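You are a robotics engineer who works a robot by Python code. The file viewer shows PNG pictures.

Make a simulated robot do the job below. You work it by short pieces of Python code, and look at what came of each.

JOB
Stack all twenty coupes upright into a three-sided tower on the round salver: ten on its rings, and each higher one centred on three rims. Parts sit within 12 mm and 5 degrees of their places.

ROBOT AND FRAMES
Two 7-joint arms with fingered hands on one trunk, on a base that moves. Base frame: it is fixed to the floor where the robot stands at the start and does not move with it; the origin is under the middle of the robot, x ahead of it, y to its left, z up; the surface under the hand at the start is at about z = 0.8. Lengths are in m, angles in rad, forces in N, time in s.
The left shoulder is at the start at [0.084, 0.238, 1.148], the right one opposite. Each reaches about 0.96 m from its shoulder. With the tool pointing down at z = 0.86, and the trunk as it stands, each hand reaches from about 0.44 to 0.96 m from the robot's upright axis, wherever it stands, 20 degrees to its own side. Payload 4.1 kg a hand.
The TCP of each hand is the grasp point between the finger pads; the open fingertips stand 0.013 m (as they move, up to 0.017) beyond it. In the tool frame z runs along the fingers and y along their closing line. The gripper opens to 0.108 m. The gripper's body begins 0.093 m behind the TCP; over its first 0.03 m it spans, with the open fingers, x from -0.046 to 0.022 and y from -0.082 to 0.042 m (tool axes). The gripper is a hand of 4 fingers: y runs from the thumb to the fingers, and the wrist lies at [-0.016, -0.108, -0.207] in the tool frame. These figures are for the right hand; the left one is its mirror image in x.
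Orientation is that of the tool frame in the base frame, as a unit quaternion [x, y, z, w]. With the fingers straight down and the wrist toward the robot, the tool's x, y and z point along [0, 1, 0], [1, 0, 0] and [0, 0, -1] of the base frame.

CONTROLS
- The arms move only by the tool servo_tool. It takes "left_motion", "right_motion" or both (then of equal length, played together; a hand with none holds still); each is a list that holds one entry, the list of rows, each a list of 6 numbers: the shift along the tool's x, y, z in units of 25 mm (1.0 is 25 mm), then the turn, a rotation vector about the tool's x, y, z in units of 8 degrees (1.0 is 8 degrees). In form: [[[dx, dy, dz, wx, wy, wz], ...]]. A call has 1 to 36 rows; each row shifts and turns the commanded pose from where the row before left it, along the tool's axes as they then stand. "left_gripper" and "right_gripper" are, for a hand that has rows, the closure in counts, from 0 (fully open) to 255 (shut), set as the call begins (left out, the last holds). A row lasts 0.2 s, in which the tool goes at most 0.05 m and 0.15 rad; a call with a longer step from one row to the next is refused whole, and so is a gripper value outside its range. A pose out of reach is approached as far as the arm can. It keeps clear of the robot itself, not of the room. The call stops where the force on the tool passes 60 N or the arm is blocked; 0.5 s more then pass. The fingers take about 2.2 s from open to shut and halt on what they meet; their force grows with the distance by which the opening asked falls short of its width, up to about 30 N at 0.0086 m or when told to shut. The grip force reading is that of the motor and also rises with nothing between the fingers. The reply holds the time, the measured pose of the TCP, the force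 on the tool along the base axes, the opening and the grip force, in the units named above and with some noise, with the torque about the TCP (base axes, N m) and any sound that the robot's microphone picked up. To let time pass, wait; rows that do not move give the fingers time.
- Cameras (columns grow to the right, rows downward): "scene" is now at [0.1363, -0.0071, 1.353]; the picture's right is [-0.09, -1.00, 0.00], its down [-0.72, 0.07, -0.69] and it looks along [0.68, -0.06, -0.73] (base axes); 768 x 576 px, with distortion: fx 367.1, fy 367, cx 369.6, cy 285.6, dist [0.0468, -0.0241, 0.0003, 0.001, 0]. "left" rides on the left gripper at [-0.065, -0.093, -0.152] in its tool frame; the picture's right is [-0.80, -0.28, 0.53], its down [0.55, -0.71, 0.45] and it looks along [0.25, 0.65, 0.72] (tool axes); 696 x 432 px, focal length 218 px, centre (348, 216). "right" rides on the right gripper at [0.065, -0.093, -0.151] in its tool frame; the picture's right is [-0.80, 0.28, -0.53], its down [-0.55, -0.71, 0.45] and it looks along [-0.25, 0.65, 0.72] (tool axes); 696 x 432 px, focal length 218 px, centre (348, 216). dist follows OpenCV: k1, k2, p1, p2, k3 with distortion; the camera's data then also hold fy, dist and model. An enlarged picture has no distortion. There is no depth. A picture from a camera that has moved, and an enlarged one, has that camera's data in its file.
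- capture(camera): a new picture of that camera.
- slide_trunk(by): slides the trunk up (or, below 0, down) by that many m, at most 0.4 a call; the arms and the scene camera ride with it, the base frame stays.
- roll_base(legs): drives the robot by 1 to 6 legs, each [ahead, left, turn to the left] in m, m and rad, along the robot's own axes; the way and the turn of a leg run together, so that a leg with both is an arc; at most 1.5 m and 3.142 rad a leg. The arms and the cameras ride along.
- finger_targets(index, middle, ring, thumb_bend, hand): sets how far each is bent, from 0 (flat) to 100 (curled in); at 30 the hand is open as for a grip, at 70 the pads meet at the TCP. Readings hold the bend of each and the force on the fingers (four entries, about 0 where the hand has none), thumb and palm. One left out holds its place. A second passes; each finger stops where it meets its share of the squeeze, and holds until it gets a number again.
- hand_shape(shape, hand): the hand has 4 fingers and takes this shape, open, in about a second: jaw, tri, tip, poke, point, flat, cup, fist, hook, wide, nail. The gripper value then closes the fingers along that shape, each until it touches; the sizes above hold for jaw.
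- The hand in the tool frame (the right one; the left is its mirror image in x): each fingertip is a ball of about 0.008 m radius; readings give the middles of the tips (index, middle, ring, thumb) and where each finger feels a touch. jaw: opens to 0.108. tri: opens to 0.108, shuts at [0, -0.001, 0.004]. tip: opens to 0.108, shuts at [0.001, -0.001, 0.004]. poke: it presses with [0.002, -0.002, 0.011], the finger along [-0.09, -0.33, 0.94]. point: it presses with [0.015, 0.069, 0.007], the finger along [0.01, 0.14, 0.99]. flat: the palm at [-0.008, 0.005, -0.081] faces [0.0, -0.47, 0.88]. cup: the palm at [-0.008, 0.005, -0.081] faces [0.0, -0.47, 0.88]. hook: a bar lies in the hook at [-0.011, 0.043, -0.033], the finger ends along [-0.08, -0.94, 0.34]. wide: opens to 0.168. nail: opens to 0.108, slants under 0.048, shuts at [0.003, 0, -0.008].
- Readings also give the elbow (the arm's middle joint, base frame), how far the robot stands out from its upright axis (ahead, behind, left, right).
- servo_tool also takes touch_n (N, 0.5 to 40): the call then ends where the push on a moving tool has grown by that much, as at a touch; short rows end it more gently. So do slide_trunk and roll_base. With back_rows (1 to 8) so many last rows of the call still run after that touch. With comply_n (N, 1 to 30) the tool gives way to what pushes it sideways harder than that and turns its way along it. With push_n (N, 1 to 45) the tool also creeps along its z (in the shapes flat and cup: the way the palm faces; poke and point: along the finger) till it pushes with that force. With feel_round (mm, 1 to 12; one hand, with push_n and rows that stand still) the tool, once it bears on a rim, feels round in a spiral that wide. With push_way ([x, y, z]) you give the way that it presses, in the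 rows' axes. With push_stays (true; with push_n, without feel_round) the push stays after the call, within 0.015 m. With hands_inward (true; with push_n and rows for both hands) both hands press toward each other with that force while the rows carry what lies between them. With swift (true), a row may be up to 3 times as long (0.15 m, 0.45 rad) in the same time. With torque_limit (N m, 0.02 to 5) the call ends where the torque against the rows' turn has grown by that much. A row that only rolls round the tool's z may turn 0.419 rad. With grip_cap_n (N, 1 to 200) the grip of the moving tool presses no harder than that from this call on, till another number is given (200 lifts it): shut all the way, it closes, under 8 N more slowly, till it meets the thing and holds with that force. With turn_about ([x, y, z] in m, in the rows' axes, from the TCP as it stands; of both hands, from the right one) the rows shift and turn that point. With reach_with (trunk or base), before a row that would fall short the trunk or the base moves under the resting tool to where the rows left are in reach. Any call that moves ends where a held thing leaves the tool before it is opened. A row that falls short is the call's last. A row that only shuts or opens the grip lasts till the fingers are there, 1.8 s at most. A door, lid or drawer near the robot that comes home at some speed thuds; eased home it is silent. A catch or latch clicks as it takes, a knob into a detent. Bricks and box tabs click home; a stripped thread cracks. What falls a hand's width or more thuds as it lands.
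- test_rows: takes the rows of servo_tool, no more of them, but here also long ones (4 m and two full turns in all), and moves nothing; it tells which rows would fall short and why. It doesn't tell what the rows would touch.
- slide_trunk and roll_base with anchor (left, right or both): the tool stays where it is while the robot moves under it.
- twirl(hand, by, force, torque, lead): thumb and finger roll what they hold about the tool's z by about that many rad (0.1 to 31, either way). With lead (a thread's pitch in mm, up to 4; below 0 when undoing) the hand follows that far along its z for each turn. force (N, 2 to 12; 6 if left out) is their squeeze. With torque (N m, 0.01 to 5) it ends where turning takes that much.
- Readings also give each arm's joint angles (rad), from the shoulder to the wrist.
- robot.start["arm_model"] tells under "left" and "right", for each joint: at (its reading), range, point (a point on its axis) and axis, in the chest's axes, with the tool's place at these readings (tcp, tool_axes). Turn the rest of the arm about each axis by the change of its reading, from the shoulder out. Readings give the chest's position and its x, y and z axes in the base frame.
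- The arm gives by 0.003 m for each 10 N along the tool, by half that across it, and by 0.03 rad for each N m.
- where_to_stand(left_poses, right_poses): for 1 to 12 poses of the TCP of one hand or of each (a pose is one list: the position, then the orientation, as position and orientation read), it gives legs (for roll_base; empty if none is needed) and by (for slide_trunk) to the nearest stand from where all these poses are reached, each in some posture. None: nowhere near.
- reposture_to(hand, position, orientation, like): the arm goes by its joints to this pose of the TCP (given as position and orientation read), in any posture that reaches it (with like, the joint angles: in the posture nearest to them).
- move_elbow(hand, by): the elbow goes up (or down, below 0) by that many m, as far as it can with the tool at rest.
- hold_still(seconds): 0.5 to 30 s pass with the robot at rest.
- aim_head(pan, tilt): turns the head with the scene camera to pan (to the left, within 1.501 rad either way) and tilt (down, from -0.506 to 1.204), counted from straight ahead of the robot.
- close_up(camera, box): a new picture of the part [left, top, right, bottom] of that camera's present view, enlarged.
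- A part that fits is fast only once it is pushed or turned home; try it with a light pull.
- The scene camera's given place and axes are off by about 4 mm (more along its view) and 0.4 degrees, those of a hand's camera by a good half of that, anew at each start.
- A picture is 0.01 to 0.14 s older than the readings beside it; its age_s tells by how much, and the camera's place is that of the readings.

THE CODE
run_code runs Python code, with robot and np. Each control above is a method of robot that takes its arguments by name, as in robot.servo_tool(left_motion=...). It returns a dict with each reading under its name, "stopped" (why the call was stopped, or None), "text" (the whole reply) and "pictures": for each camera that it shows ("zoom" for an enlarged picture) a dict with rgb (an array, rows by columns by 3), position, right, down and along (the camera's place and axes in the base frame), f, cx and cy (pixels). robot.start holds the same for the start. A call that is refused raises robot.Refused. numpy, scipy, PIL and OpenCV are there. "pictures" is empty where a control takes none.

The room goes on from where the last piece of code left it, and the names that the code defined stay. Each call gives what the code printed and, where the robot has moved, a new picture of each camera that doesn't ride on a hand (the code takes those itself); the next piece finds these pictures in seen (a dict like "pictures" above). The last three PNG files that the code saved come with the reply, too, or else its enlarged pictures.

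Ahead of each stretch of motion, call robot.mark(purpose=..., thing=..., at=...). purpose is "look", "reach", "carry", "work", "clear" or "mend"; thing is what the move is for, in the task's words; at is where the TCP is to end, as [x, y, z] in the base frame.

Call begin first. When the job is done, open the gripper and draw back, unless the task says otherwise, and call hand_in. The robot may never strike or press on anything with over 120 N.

Request:
begin()

```text
The code runs in /workdir/runs/start0.
time: 0.0
left_position: [0.5957, 0.2945, 0.9924]
left_orientation: [0.707, 0.707, 0.0, 0.0]
left_contact_force: [-0.6, 0.2, -0.9]
left_wrist_torque: [0.0, 0.02, -0.01]
left_opening: 0.1078
left_gripper_force: 0.0
left_shape: jaw
left_bend: [30.0, 30.0, 30.0, 30.0]
left_finger forces: [0.1, 0.0, 0.0, 0.0, 0.0, 0.0]
left_fingertips: [[-0.008, 0.0599, 0.0035], [0.0103, 0.0619, 0.0044], [0.028, 0.0623, -0.0002], [0.0076, -0.06, 0.0019]]
left_joint angles: [0.674, 0.948, -0.33, 2.276, 0.852, -1.794, 0.927]
left_elbow: [0.2992, 0.5153, 0.9971]
right_position: [0.6406, -0.1867, 1.1078]
right_orientation: [0.707, 0.707, 0.0, 0.0]
right_contact_force: [-0.1, 0.5, 0.2]
right_wrist_torque: [0.0, 0.02, 0.03]
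right_opening: 0.1077
right_gripper_force: 0.1
right_shape: jaw
right_bend: [30.0, 30.0, 30.0, 30.0]
right_finger forces: [0.0, 0.1, 0.1, 0.0, 0.1, 0.0]
right_fingertips: [[0.0092, 0.0618, 0.0038], [-0.0106, 0.0624, 0.0033], [-0.0285, 0.0622, 0.0], [-0.0075, -0.0616, 0.0018]]
right_joint angles: [1.354, 1.037, -0.717, 1.733, -1.974, 1.649, -2.279]
right_elbow: [0.3876, -0.4764, 1.1946]
trunk travel left (down, up): [-0.65, 0.29]
robot x, y, heading: [0.0028, -0.0005, 0.001]
stands out: [0.723, 0.289, 0.599, 0.559]
chest position: [0.0053, -0.0007, 1.1425]
chest axes: [[1.0, 0.0, -0.0042], [0.0, 1.0, -0.0003], [0.0042, 0.0003, 1.0]]
head pan, tilt: [-0.093, 0.81]
at 0 s; pictures: scene
```

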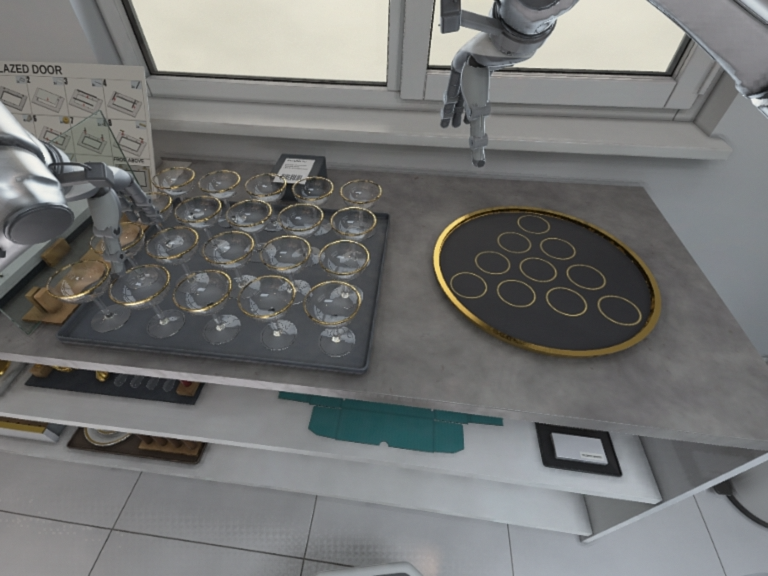

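```python
import numpy as np, cv2, json
from PIL import Image
print(robot.start.keys())
p=robot.start['pictures']['scene']
print({k:v for k,v in p.items() if k!='rgb'})
print(robot.start['arm_model'])
r1=robot.close_up(camera='scene',box=[20,140,410,400])
r2=robot.close_up(camera='scene',box=[420,180,680,375])
for r in (r1,r2):
    z=r['pictures']['zoom']; print({k:v for k,v in z.items() if k!='rgb'}, z['rgb'].shape)
```

```text
dict_keys(['stopped', 'text', 'time', 'left_position', 'left_orientation', 'left_contact_force', 'left_wrist_torque', 'left_opening', 'left_gripper_force', 'left_shape', 'left_bend', 'left_finger forces', 'left_fingertips', 'left_joint angles', 'left_elbow', 'right_position', 'right_orientation', 'right_contact_force', 'right_wrist_torque', 'right_opening', 'right_gripper_force', 'right_shape', 'right_bend', 'right_finger forces', 'right_fingertips', 'right_joint angles', 'right_elbow', 'trunk travel left (down, up)', 'robot x, y, heading', 'stands out', 'chest position', 'chest axes', 'head pan, tilt', 'pictures', 'arm_model'])
{'position': array([ 0.1363, -0.0071,  1.353 ]), 'right': array([-9.190e-02, -9.958e-01,  6.000e-04]), 'down': array([-0.7242,  0.0664, -0.6864]), 'along': array([ 0.6835, -0.0636, -0.7272]), 'f': 367.1, 'cx': 369.6, 'cy': 285.6, 'fy': 367.0, 'dist': array([ 0.0468, -0.0241,  0.0003,  0.001 ,  0.    ]), 'model': 'radial', 'age_s': 0.02}
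{'left': {'at': [0.673, 0.94754, -0.32917, 2.27661, 0.85137, -1.79507, 0.9266], 'range': [[-1.15192, 2.96706], [-0.40143, 2.56563], [-2.56563, 2.56563], [0.03491, 2.51327], [-2.86234, 2.86234], [-2.00713, 2.00713], [-3.00197, 3.00197]], 'point': [[0.0652, 0.1654, 0.0006], [0.0788, 0.2375, 0.0052], [0.1361, 0.3249, -0.0425], [0.2969, 0.517, -0.1429], [0.3614, 0.4452, -0.0896], [0.4771, 0.3094, 0.0615], [0.5105, 0.3095, 0.0178]], 'axis': [[0.0012, -0.9553, -0.2958], [0.7795, -0.1844, 0.5987], [-0.4989, -0.7607, 0.4153], [0.1066, -0.5294, -0.8417], [-0.331, 0.7793, -0.5321], [-0.635, -0.6011, -0.4853], [-0.6069, -0.0005, 0.7948]], 'slides': [False, False, False, False, False, False, False], 'tcp': [0.5867, 0.2933, -0.1448], 'tool_axes': [[-0.0008, 1.0, 0.0], [1.0, 0.0008, 0.0064], [0.0064, 0.0, -1.0]]}, 'right': {'at': [1.35525, 1.03742, -0.71733, 1.73259, -1.97397, 1.65021, -2.2794], 'range': [[-1.15192, 2.96706], [-0.40143, 2.56563], [-2.56563, 2.56563], [0.03491, 2.51327], [-2.86234, 2.86234], [-2.00713, 2.00713], [-3.00197, 3.00197]], 'point': [[0.0652, -0.166, 0.0005], [0.0864, -0.2345, 0.0169], [0.1694, -0.3137, 0.0227], [0.3818, -0.4777, 0.051], [0.4566, -0.4159, 0.1033], [0.5221, -0.2036, 0.176], [0.5555, -0.2035, 0.1323]], 'axis': [[-0.0012, -0.9554, 0.2953], [-0.21, -0.2884, -0.9342], [0.7229, -0.6891, 0.0502], [-0.3579, -0.3113, 0.8803], [0.4668, 0.7569, 0.4574], [-0.6035, 0.6507, -0.4609], [0.6074, 0.0007, -0.7944]], 'slides': [False, False, False, False, False, False, False], 'tcp': [0.6318, -0.1872, -0.0302], 'tool_axes': [[-0.0005, 1.0, 0.0004], [1.0, 0.0005, 0.007], [0.007, 0.0005, -1.0]]}}
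{'position': array([ 0.1363, -0.0071,  1.353 ]), 'right': array([-9.190e-02, -9.958e-01,  6.000e-04]), 'down': array([-0.7242,  0.0664, -0.6864]), 'along': array([ 0.6835, -0.0636, -0.7272]), 'f': 735.6, 'cx': 687.0, 'cy': 318.8, 'age_s': 0.02} (576, 768, 3)
{'position': array([ 0.1363, -0.0071,  1.353 ]), 'right': array([-9.190e-02, -9.958e-01,  6.000e-04]), 'down': array([-0.7242,  0.0664, -0.6864]), 'along': array([ 0.6835, -0.0636, -0.7272]), 'f': 1088.6, 'cx': -140.2, 'cy': 311.7, 'age_s': 0.02} (576, 768, 3)
at 0 s; pictures: 002_zoom.png, 003_zoom.png
```

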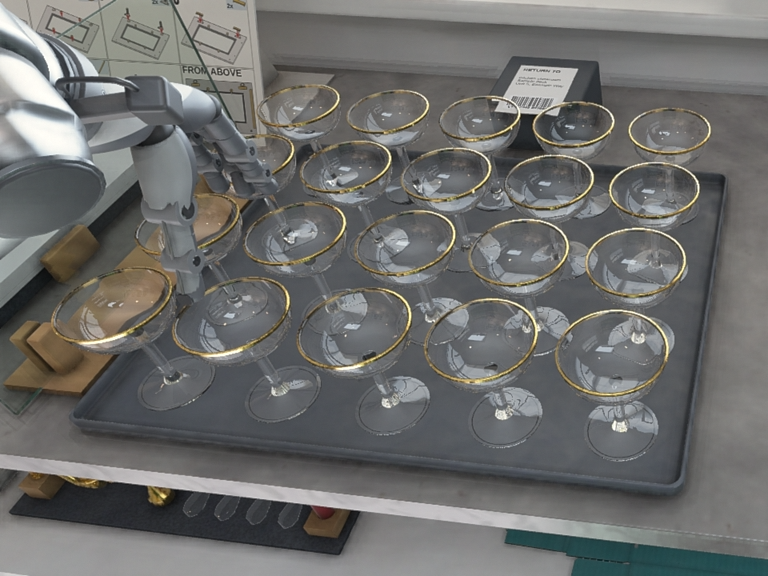

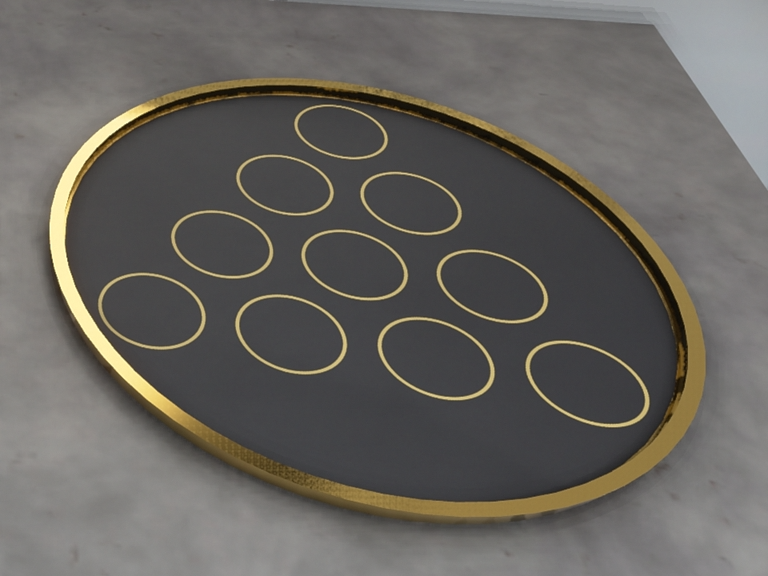

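```python
import pickle, os
S={}
S['scene0']=robot.start['pictures']['scene']
S['z_tray']=r1['pictures']['zoom']; S['z_salver']=r2['pictures']['zoom']
for c in ('left','right'):
    r=robot.capture(camera=c)
    S[c+'0']=r['pictures'][c]
    print({k:v for k,v in r['pictures'][c].items() if k!='rgb'})
    Image.fromarray(r['pictures'][c]['rgb']).resize((1392,864),Image.LANCZOS).save(c+'0.png')
print(os.getcwd(), os.listdir('.'))
```

```text
{'position': array([0.5021, 0.2286, 1.144 ]), 'right': array([-0.2827, -0.7988, -0.531 ]), 'down': array([-0.7078,  0.5473, -0.4466]), 'along': array([ 0.6474,  0.2496, -0.7201]), 'f': 218.2, 'cx': 348.0, 'cy': 216.0, 'age_s': 0.016}
{'position': array([ 0.5479, -0.1209,  1.2589]), 'right': array([ 0.2834, -0.7969,  0.5335]), 'down': array([-0.7061, -0.5498, -0.4462]), 'along': array([ 0.6489, -0.2503, -0.7185]), 'f': 218.2, 'cx': 348.0, 'cy': 216.0, 'age_s': 0.042}
/workdir/runs/start0 ['now.json', '.link', 'left0.png', '.new', '.mark', '.shown', 'right0.png', 'printed.txt', 'pics']
at 0 s; pictures: left0.png, right0.png
```

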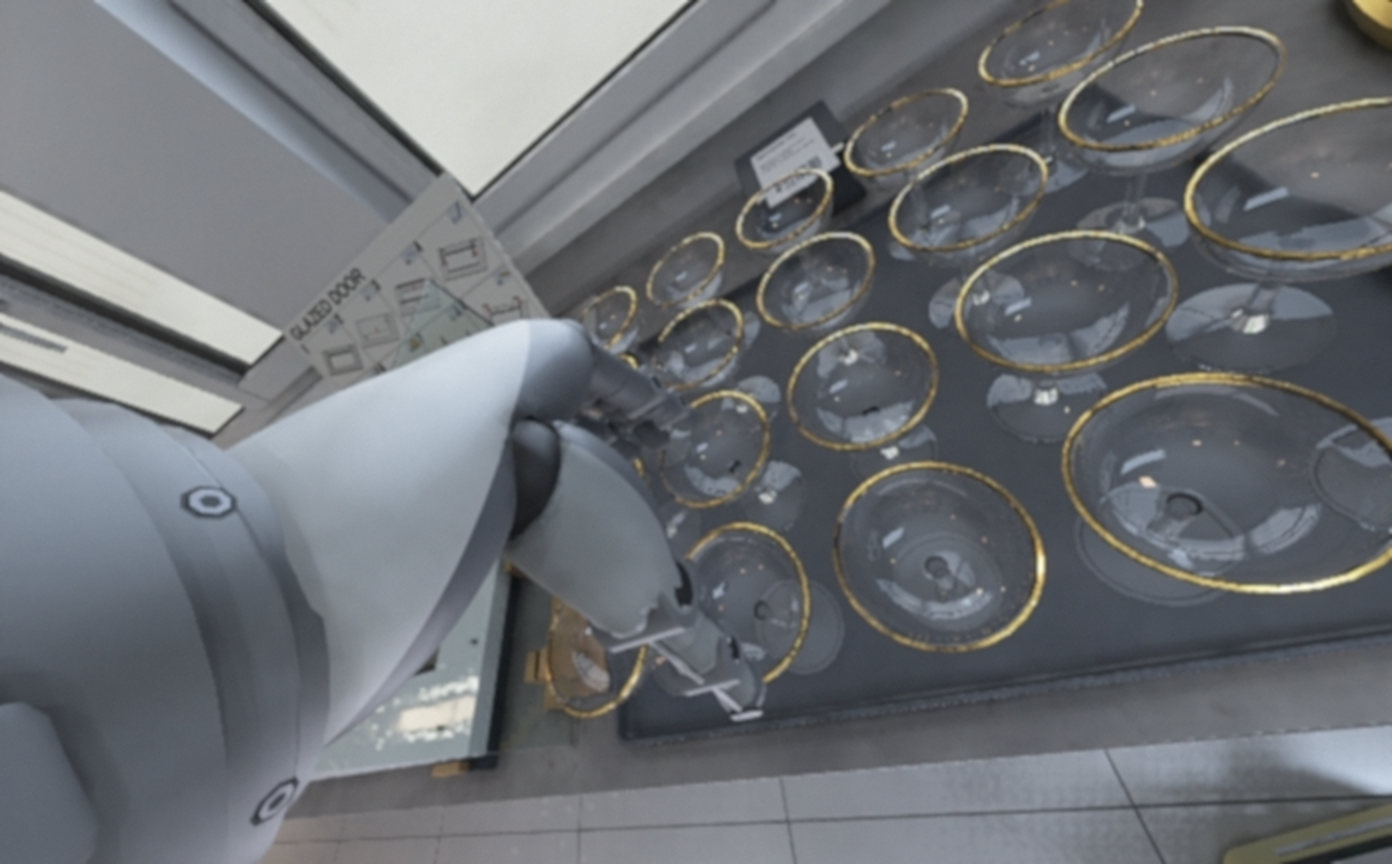

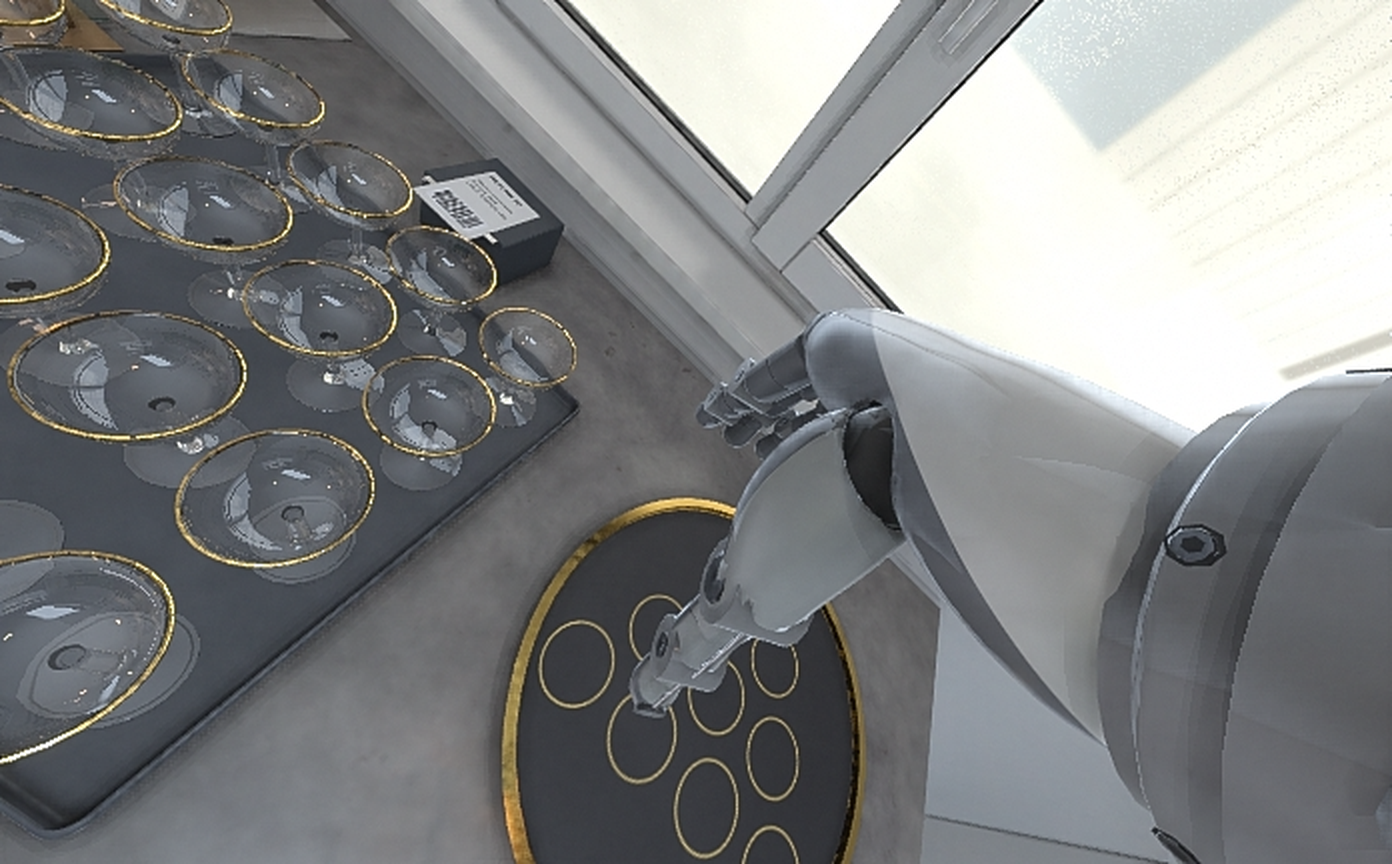

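```python
def proj(p,X):
    X=np.atleast_2d(X)-p['position']
    x=X@p['right']; y=X@p['down']; z=X@p['along']
    x=x/z; y=y/z
    if 'dist' in p and p.get('dist') is not None:
        k1,k2,p1,p2,k3=p['dist']; r2=x*x+y*y
        g=1+k1*r2+k2*r2*r2+k3*r2**3
        x,y=x*g+2*p1*x*y+p2*(r2+2*x*x), y*g+p1*(r2+2*y*y)+2*p2*x*y
    return np.stack([p['f']*x+p['cx'],p.get('fy',p['f'])*y+p['cy']],1)
def rays(p,uv):
    uv=np.atleast_2d(np.array(uv,float))
    if 'dist' in p and p.get('dist') is not None:
        K=np.array([[p['f'],0,p['cx']],[0,p.get('fy',p['f']),p['cy']],[0,0,1]])
        n=cv2.undistortPoints(uv.reshape(-1,1,2),K,np.array(p['dist'])).reshape(-1,2)
    else:
        n=np.stack([(uv[:,0]-p['cx'])/p['f'],(uv[:,1]-p['cy'])/p['f']],1)
    return n[:,:1]*p['right']+n[:,1:2]*p['down']+p['along']
def onz(p,uv,z):
    d=rays(p,uv); t=(z-p['position'][2])/d[:,2]
    return p['position']+d*t[:,None]
def tri(obs):
    A=np.zeros((3,3)); b=np.zeros(3)
    for p,uv in obs:
        d=rays(p,uv)[0]; d/=np.linalg.norm(d); M=np.eye(3)-np.outer(d,d); A+=M; b+=M@p['position']
    X=np.linalg.solve(A,b)
    return X,[np.round(proj(p,X)[0]-uv,1) for p,uv in obs]
# rough centres
zt=S['z_tray']; L=S['left0']; R=S['right0']
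print(tri([(zt,(670,131)),(R,(528/2,347/2)),(L,(1060/2,38/2))]))
print(tri([(zt,(654,190)),(R,(429/2,406/2)),(L,(1170/2,90/2))]))
print(tri([(zt,(636,261)),(R,(275/2,498/2))]))
print(tri([(zt,(519,256)),(R,(128/2,375/2)),(L,(1066/2,300/2))]))
print(tri([(zt,(355,329)),(L,(940/2,556/2))]))
zs=S['z_salver']
print(tri([(zs,(152,311)),(R,(577/2,663/2))]))
print(tri([(zs,(291,334)),(R,(642/2,738/2))]))
print(tri([(zs,(436,358)),(R,(706/2,808/2))]))
z=robot.close_up(camera='scene',box=[280,250,400,370])['pictures']['zoom']; S['z_c1']=z
z=robot.close_up(camera='scene',box=[40,240,200,360])['pictures']['zoom']; S['z_c2']=z
z=robot.close_up(camera='left',box=[480,30,696,200])['pictures']['zoom']; S['zl_c']=z
```

```text
(array([ 0.82853252, -0.0529853 ,  0.91134567]), [array([0.2, 2.1]), array([-0.2,  0.2]), array([-0.8, -1.9])])
(array([ 0.72348566, -0.02902694,  0.91290738]), [array([0., 2.]), array([-0.2,  0.1]), array([-0.6, -1.9])])
(array([ 0.61823108, -0.00695886,  0.91847974]), [array([ 0.1, -0. ]), array([-0.,  0.])])
(array([0.6413562 , 0.0970284 , 0.91341777]), [array([-0., -1.]), array([-0.4,  1.3]), array([-1.2, -0. ])])
(array([0.55869597, 0.22081493, 0.91800384]), [array([ 0.6, -0.5]), array([-0.2,  0.6])])
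(array([ 0.62842231, -0.25351178,  0.81063706]), [array([-0.8,  0. ]), array([0.3, 0.2])])
(array([ 0.59598553, -0.33887926,  0.81417976]), [array([-0.3,  0. ]), array([0.1, 0.1])])
(array([ 0.56701888, -0.42530156,  0.81344149]), [array([-1.6,  0.5]), array([0.5, 0.3])])
at 0 s; pictures: 006_zoom.png, 007_zoom.png, 008_zoom.png
```

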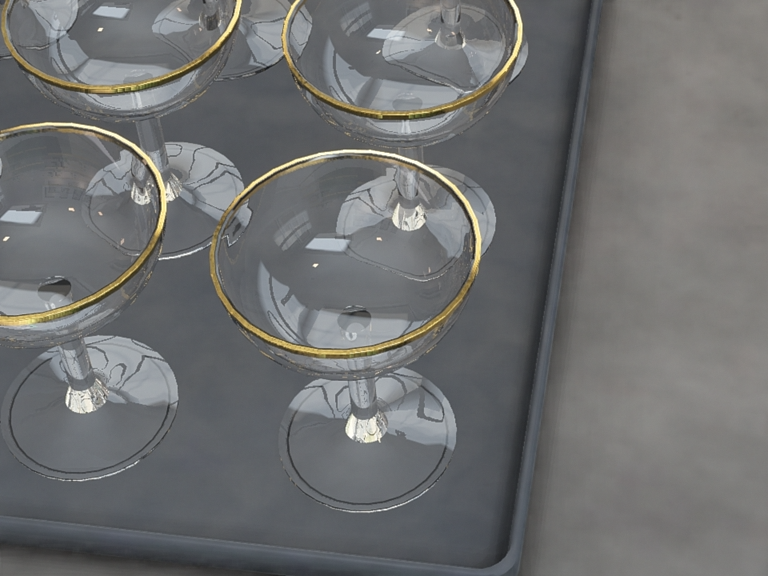

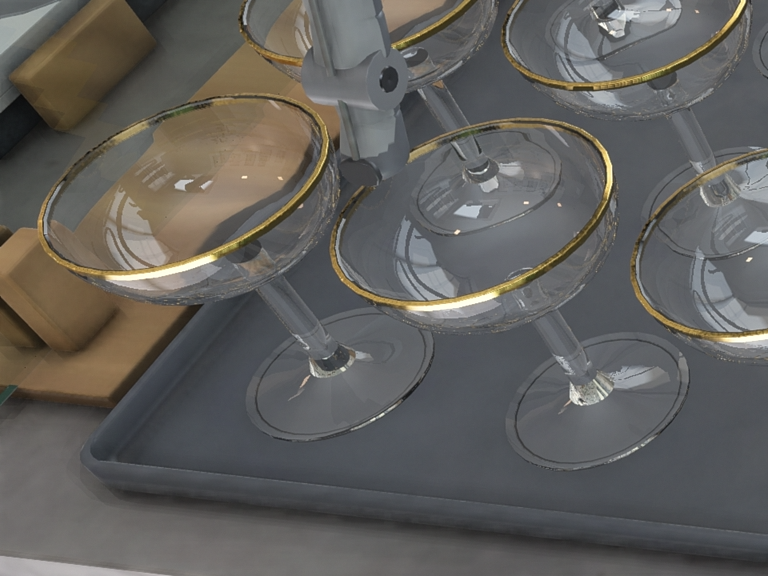

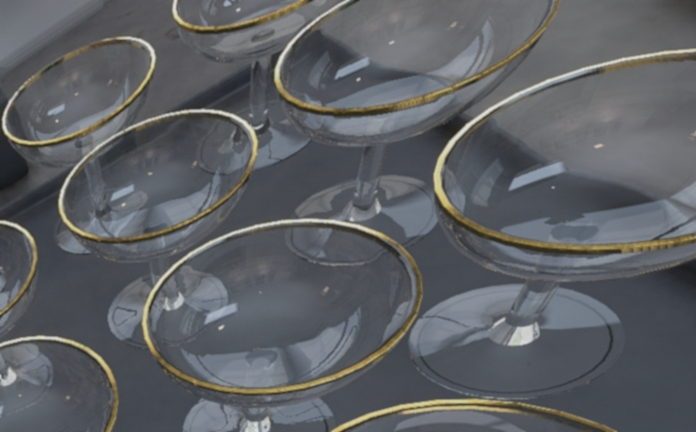

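```python
T={'scene':[], 'left':[], 'right':[]}
for b in ([30,150,230,300],[200,150,400,300],[30,230,230,380],[200,230,400,380],[420,190,680,370]):
    T['scene'].append(robot.close_up(camera='scene',box=b)['pictures']['zoom'])
for b in ([260,60,490,202],[466,0,696,142],[260,190,490,370],[400,140,696,340]):
    T['left'].append(robot.close_up(camera='left',box=b)['pictures']['zoom'])
for b in ([0,0,230,142],[80,90,310,240],[0,140,260,400],[230,240,460,432]):
    T['right'].append(robot.close_up(camera='right',box=b)['pictures']['zoom'])
def goldmask(rgb):
    a=rgb.astype(float)
    s=(a[...,0]+a[...,1])/2-a[...,2]
    return (s>32)&(a[...,1]>0.78*a[...,0])&(a[...,0]>90)
def mosaic(ims,cols,name):
    h=max(i.shape[0] for i in ims); w=max(i.shape[1] for i in ims)
    rows=(len(ims)+cols-1)//cols
    M=np.zeros((rows*h,cols*w,3),np.uint8)
    for k,i in enumerate(ims):
        M[(k//cols)*h:(k//cols)*h+i.shape[0],(k%cols)*w:(k%cols)*w+i.shape[1]]=i
    Image.fromarray(M).save(name)
for c in T:
    ims=[]
    for p in T[c]:
        im=p['rgb'].copy(); im[goldmask(im)]=[255,0,0]; ims.append(im)
    mosaic(ims,2,'m_'+c+'.png')
```

```text
at 0 s; pictures: m_scene.png, m_left.png, m_right.png
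```

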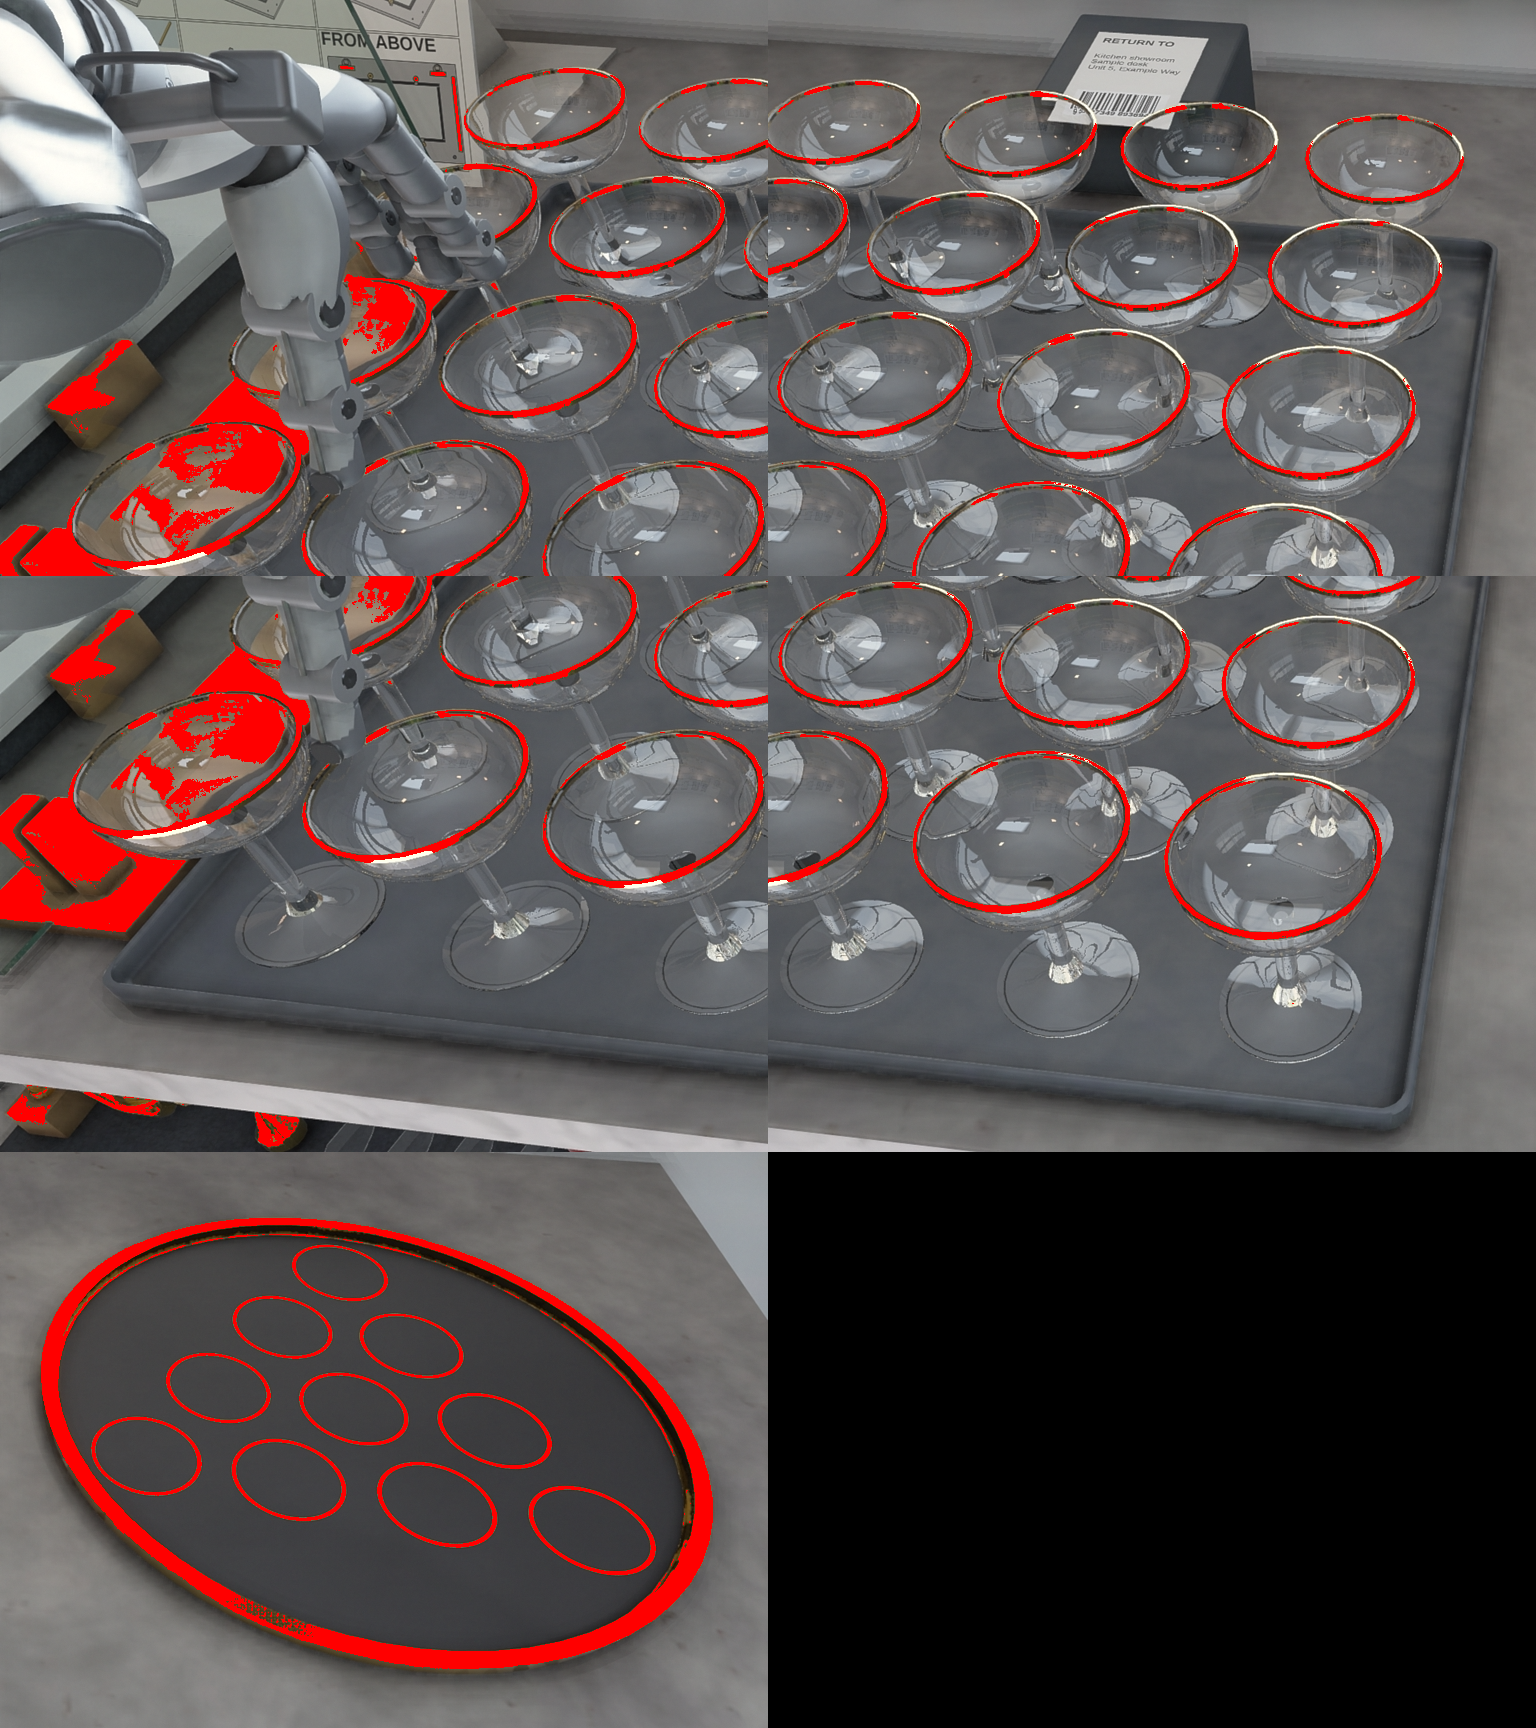

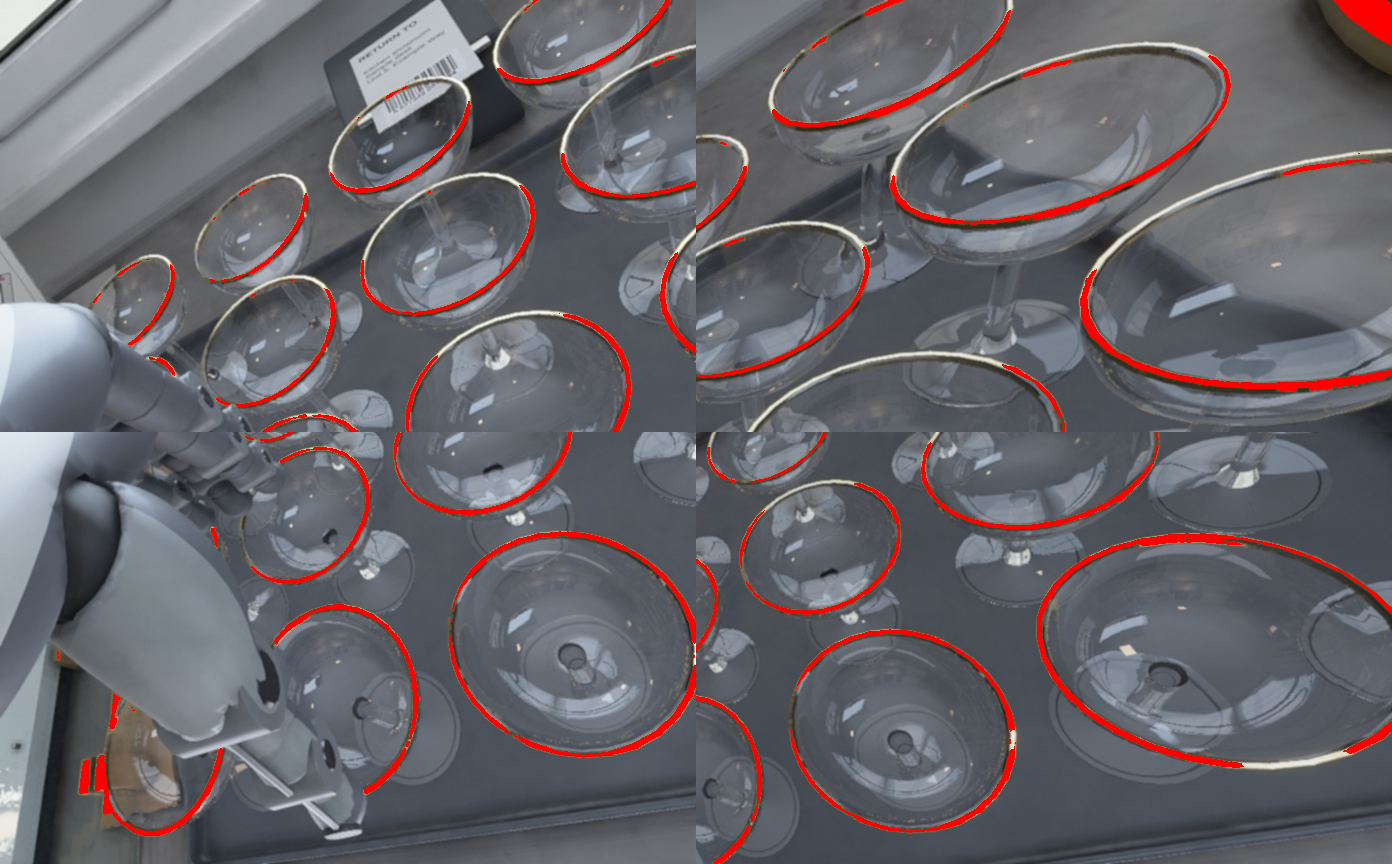

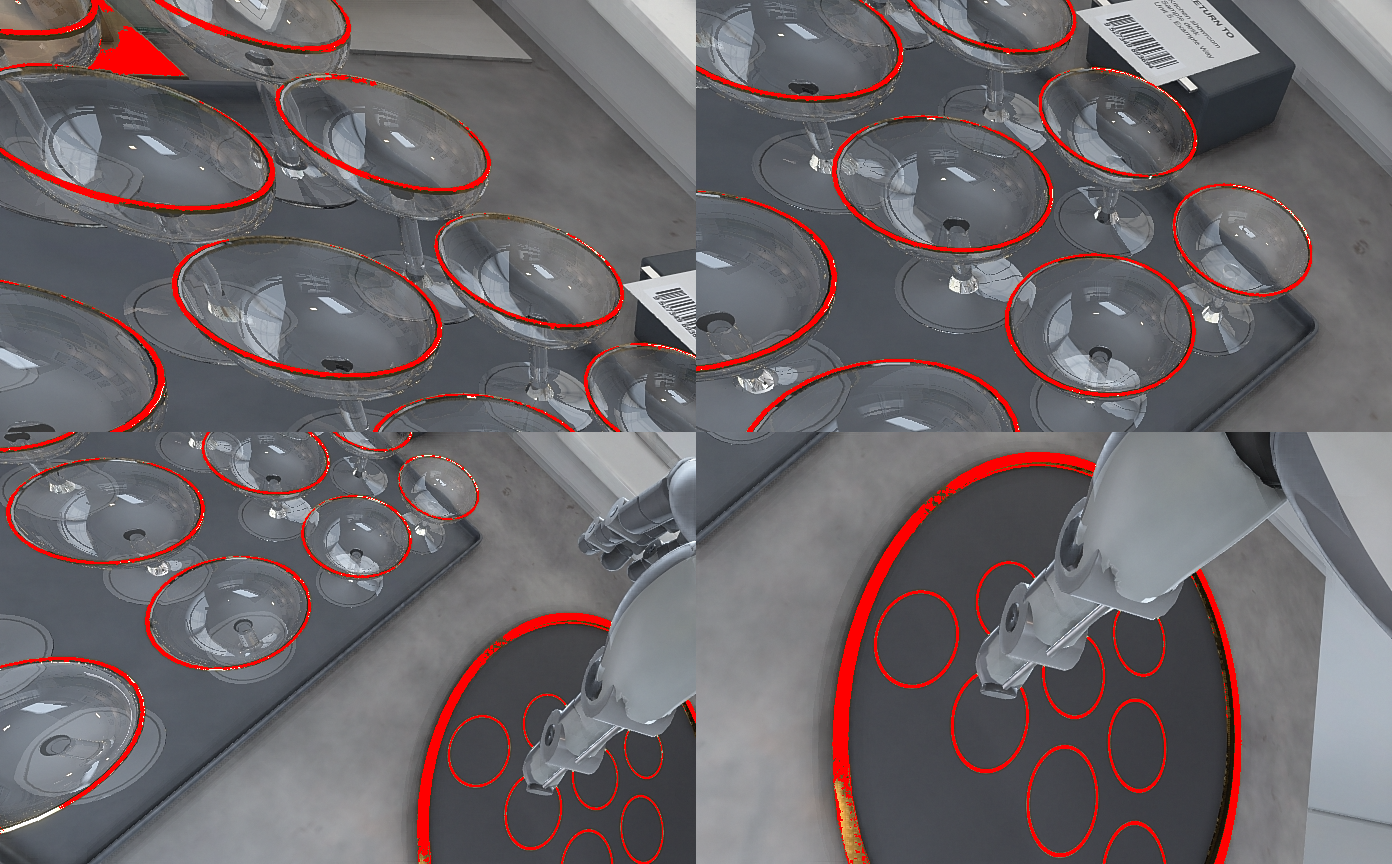

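```python
from scipy.optimize import least_squares
from scipy.spatial.transform import Rotation as Rot
cz=[[(612,355),(481,341),(355,329),(232,318),(114,308)],
    [(636,261),(519,256),(405,245),(296,236),(188,226)],
    [(654,190),(549,182),(446,176),(346,169),(250,163)],
    [(670,131),(574,125),(480,121),(389,114),(299,107)]]
G0=np.array([onz(zt,uv,0.915)[0][:2] for row in cz for uv in row])
rz=[(152,311),(291,334),(436,358),(587,383),(222,244),(355,264),(492,286),(285,184),(411,203),(341,131)]
Rg0=np.array([onz(zs,uv,0.812)[0][:2] for uv in rz])
def thinmask(rgb):
    m=goldmask(rgb).astype(np.uint8)
    big=cv2.dilate(cv2.morphologyEx(m,cv2.MORPH_OPEN,np.ones((11,11),np.uint8)),np.ones((9,9),np.uint8))
    return (m>0)&(big==0)
rng=np.random.default_rng(0)
D={}
for c in T:
    ds=[]
    for p in T[c]:
        v,u=np.nonzero(thinmask(p['rgb'])); k=rng.choice(len(u),min(len(u),2500),replace=False)
        ds.append(rays(p,np.stack([u[k],v[k]],1)))
    D[c]=(T[c][0]['position'],np.vstack(ds))
cams=list(T)
def unpack(x):
    return x[:40].reshape(20,2),x[40:60].reshape(10,2),x[60],x[61],x[62],x[63],x[64:].reshape(3,6)
def pts(c,cc,z):
    o,d=D[c]; d=Rot.from_rotvec(cc[3:]).apply(d); o=o+cc[:3]
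    return (o+d*((z-o[2])/d[:,2])[:,None])[:,:2]
x=np.r_[G0.ravel(),Rg0.ravel(),0.915,0.044,0.812,0.034,np.zeros(18)]
for it,th in enumerate([0.008,0.006,0.004,0.003,0.003]):
    G,Rg,zr,rr,zsv,rs,CC=unpack(x); A={}
    for i,c in enumerate(cams):
        P=pts(c,CC[i],zr); e=np.abs(np.linalg.norm(P[:,None]-G[None],axis=2)-rr); a=e.argmin(1); ok=e.min(1)<th
        P=pts(c,CC[i],zsv); e=np.abs(np.linalg.norm(P[:,None]-Rg[None],axis=2)-rs); b=e.argmin(1); ok2=e.min(1)<th
        A[c]=(a,ok,b,ok2)
    def res(x):
        G,Rg,zr,rr,zsv,rs,CC=unpack(x); out=[]
        for i,c in enumerate(cams):
            a,ok,b,ok2=A[c]
            out.append((np.linalg.norm(pts(c,CC[i],zr)[ok]-G[a[ok]],axis=1)-rr)/0.001/8)
            out.append((np.linalg.norm(pts(c,CC[i],zsv)[ok2]-Rg[b[ok2]],axis=1)-rs)/0.001/8)
            s=(0.003,0.005) if c=='scene' else (0.0018,0.004)
            out.append(CC[i][:3]/s[0]); out.append(CC[i][3:]/s[1])
        return np.concatenate(out)
    sol=least_squares(res,x,x_scale=0.001); x=sol.x
G,Rg,zr,rr,zsv,rs,CC=unpack(x)
np.set_printoptions(precision=4,suppress=True,linewidth=150)
print(G.reshape(4,5,2)); print(Rg); print(zr,rr,zsv,rs); print(CC); print(np.std(sol.fun)*8)
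print([ (c,A[c][1].sum(),A[c][3].sum()) for c in cams])
print(np.linalg.norm(np.diff(G.reshape(4,5,2),axis=0),axis=2),np.linalg.norm(np.diff(G.reshape(4,5,2),axis=1),axis=2))
dd=np.linalg.norm(Rg[:,None]-Rg[None],axis=2); print(dd[(dd>0)&(dd<0.11)])
```

```text
[[[ 0.5201  0.0164]
  [ 0.5432  0.1192]
  [ 0.5662  0.2216]
  [ 0.5888  0.324 ]
  [ 0.6121  0.427 ]]

 [[ 0.6226 -0.0064]
  [ 0.6458  0.0961]
  [ 0.6687  0.1988]
  [ 0.6916  0.3012]
  [ 0.7158  0.4039]]

 [[ 0.7256 -0.0296]
  [ 0.7485  0.0732]
  [ 0.7714  0.1758]
  [ 0.7941  0.2784]
  [ 0.8182  0.3814]]

 [[ 0.8289 -0.0528]
  [ 0.8519  0.0502]
  [ 0.8746  0.1529]
  [ 0.8969  0.2555]
  [ 0.9194  0.3582]]]
[[ 0.6295 -0.2515]
 [ 0.5999 -0.3379]
 [ 0.5702 -0.424 ]
 [ 0.5406 -0.5103]
 [ 0.6896 -0.3205]
 [ 0.6598 -0.4067]
 [ 0.6301 -0.493 ]
 [ 0.7497 -0.3895]
 [ 0.7199 -0.4756]
 [ 0.8098 -0.4584]]
0.9154469315946827 0.04287353266226951 0.8123894998101016 0.03463508284991817
[[ 0.0032  0.0005 -0.0054  0.0012 -0.0038 -0.0025]
 [-0.0005 -0.0007  0.0026 -0.0042 -0.0017 -0.002 ]
 [-0.0007  0.0005 -0.0006  0.0002 -0.0012  0.0036]]
0.9114880447172465
[('scene', np.int64(8504), np.int64(1358)), ('left', np.int64(9869), np.int64(0)), ('right', np.int64(6274), np.int64(1537))]
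[[0.1051 0.1052 0.105  0.1053 0.1063]
 [0.1055 0.1052 0.1052 0.105  0.1048]
 [0.1059 0.1059 0.1057 0.1053 0.1038]] [[0.1054 0.105  0.1048 0.1057]
 [0.1051 0.1051 0.105  0.1055]
 [0.1054 0.1051 0.1051 0.1057]
 [0.1056 0.1051 0.105  0.1051]]
[0.0913 0.0914 0.0913 0.0911 0.0913 0.0912 0.0911 0.0913 0.0913 0.0914 0.0913 0.0912 0.0914 0.0913 0.0912 0.0915 0.0912 0.0913 0.0912 0.0913 0.0915
 0.0914 0.0914 0.0912 0.0913 0.0915 0.0915 0.0915 0.0911 0.0915 0.0914 0.0915 0.0911 0.0915 0.0915 0.0915]
at 0 s; pictures: none, as the robot has not moved
```

```python
CCs={c:CC[i].copy() for i,c in enumerate(cams)}
def corr(p,c):
    q=dict(p); cc=CCs[c]; Rm=Rot.from_rotvec(cc[3:])
    q['position']=p['position']+cc[:3]
    for k in ('right','down','along'): q[k]=Rm.apply(p[k])
    return q
def circ(c,z,r,n=120):
    a=np.linspace(0,2*np.pi,n); return np.stack([c[0]+r*np.cos(a),c[1]+r*np.sin(a),np.full(n,z)],1)
z1=corr(S['z_c1'],'scene'); z2=corr(S['z_c2'],'scene')
def fitfoot(p,uvs,c):
    f=lambda q:(np.linalg.norm(onz(p,uvs,q[0])[:,:2]-c,axis=1)-q[1])*1000
    s=least_squares(f,[0.805,0.032]); return s.x,s.fun
print(fitfoot(z1,[(278,440),(457,430),(360,513),(300,488),(430,487),(430,381),(300,394)],G[0]))
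print(fitfoot(z1,[(1,420),(178,400),(75,481),(20,463),(150,455),(150,349)],G[1]))
print(fitfoot(z2,[(246,400),(300,441),(434,345),(380,414),(400,311)],G[4]))
print(fitfoot(z2,[(505,425),(560,470),(690,375),(640,444),(620,332)],G[3]))
sc=corr(S['scene0'],'scene')
print('table edge',onz(sc,[(10,352),(300,385),(760,440)],0.80))
print('table back',onz(sc,[(170,160),(400,172),(643,186)],0.80))
Rr=corr(S['right0'],'right'); Ll=corr(S['left0'],'left')
print('window corner',tri([(sc,(387,84)),(Rr,(748/2,203/2))]))
print('box',tri([(corr(zt,'scene'),(598,61)),(Ll,(822/2,101/2))]))
print('sheet corner',tri([(sc,(145,66)),(Ll,(447/2,172/2))]))
big=[]
for p,g in ((z1,G[0]),(z2,G[4])):
    im=cv2.resize(p['rgb'],None,fx=2,fy=2,interpolation=cv2.INTER_CUBIC)
    Image.fromarray(im).save('b%d.png'%len(big)); big.append(im)
```

```text
(array([0.8104, 0.0328]), array([-0.279 ,  0.444 ,  0.4054, -0.7799,  0.0712,  0.6435, -0.5052]))
(array([0.8095, 0.0328]), array([-0.5539,  0.1416, -0.3343, -0.4234,  0.6866,  0.4834]))
(array([0.8105, 0.0325]), array([-0.2167,  0.216 ,  0.702 , -0.5728, -0.1285]))
(array([0.8115, 0.0328]), array([-0.405 ,  0.4302,  0.5144, -0.5937,  0.054 ]))
table edge [[ 0.5598  0.5787  0.8   ]
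 [ 0.446   0.0789  0.8   ]
 [ 0.2979 -0.5874  0.8   ]]
table back [[ 1.2319  0.4911  0.8   ]
 [ 1.1021 -0.1859  0.8   ]
 [ 0.9571 -0.8237  0.8   ]]
window corner (array([ 1.1839, -0.1516,  1.0058]), [array([0.3, 0.4]), array([ 0. , -0.4])])
box (array([1.0629, 0.0242, 0.8773]), [array([0.2, 0.7]), array([-0.2, -0.4])])
sheet corner (array([1.1804, 0.4344, 1.063 ]), [array([-0.5, -0.3]), array([ 0.4, -0. ])])
at 0 s; pictures: b0.png, b1.png
```

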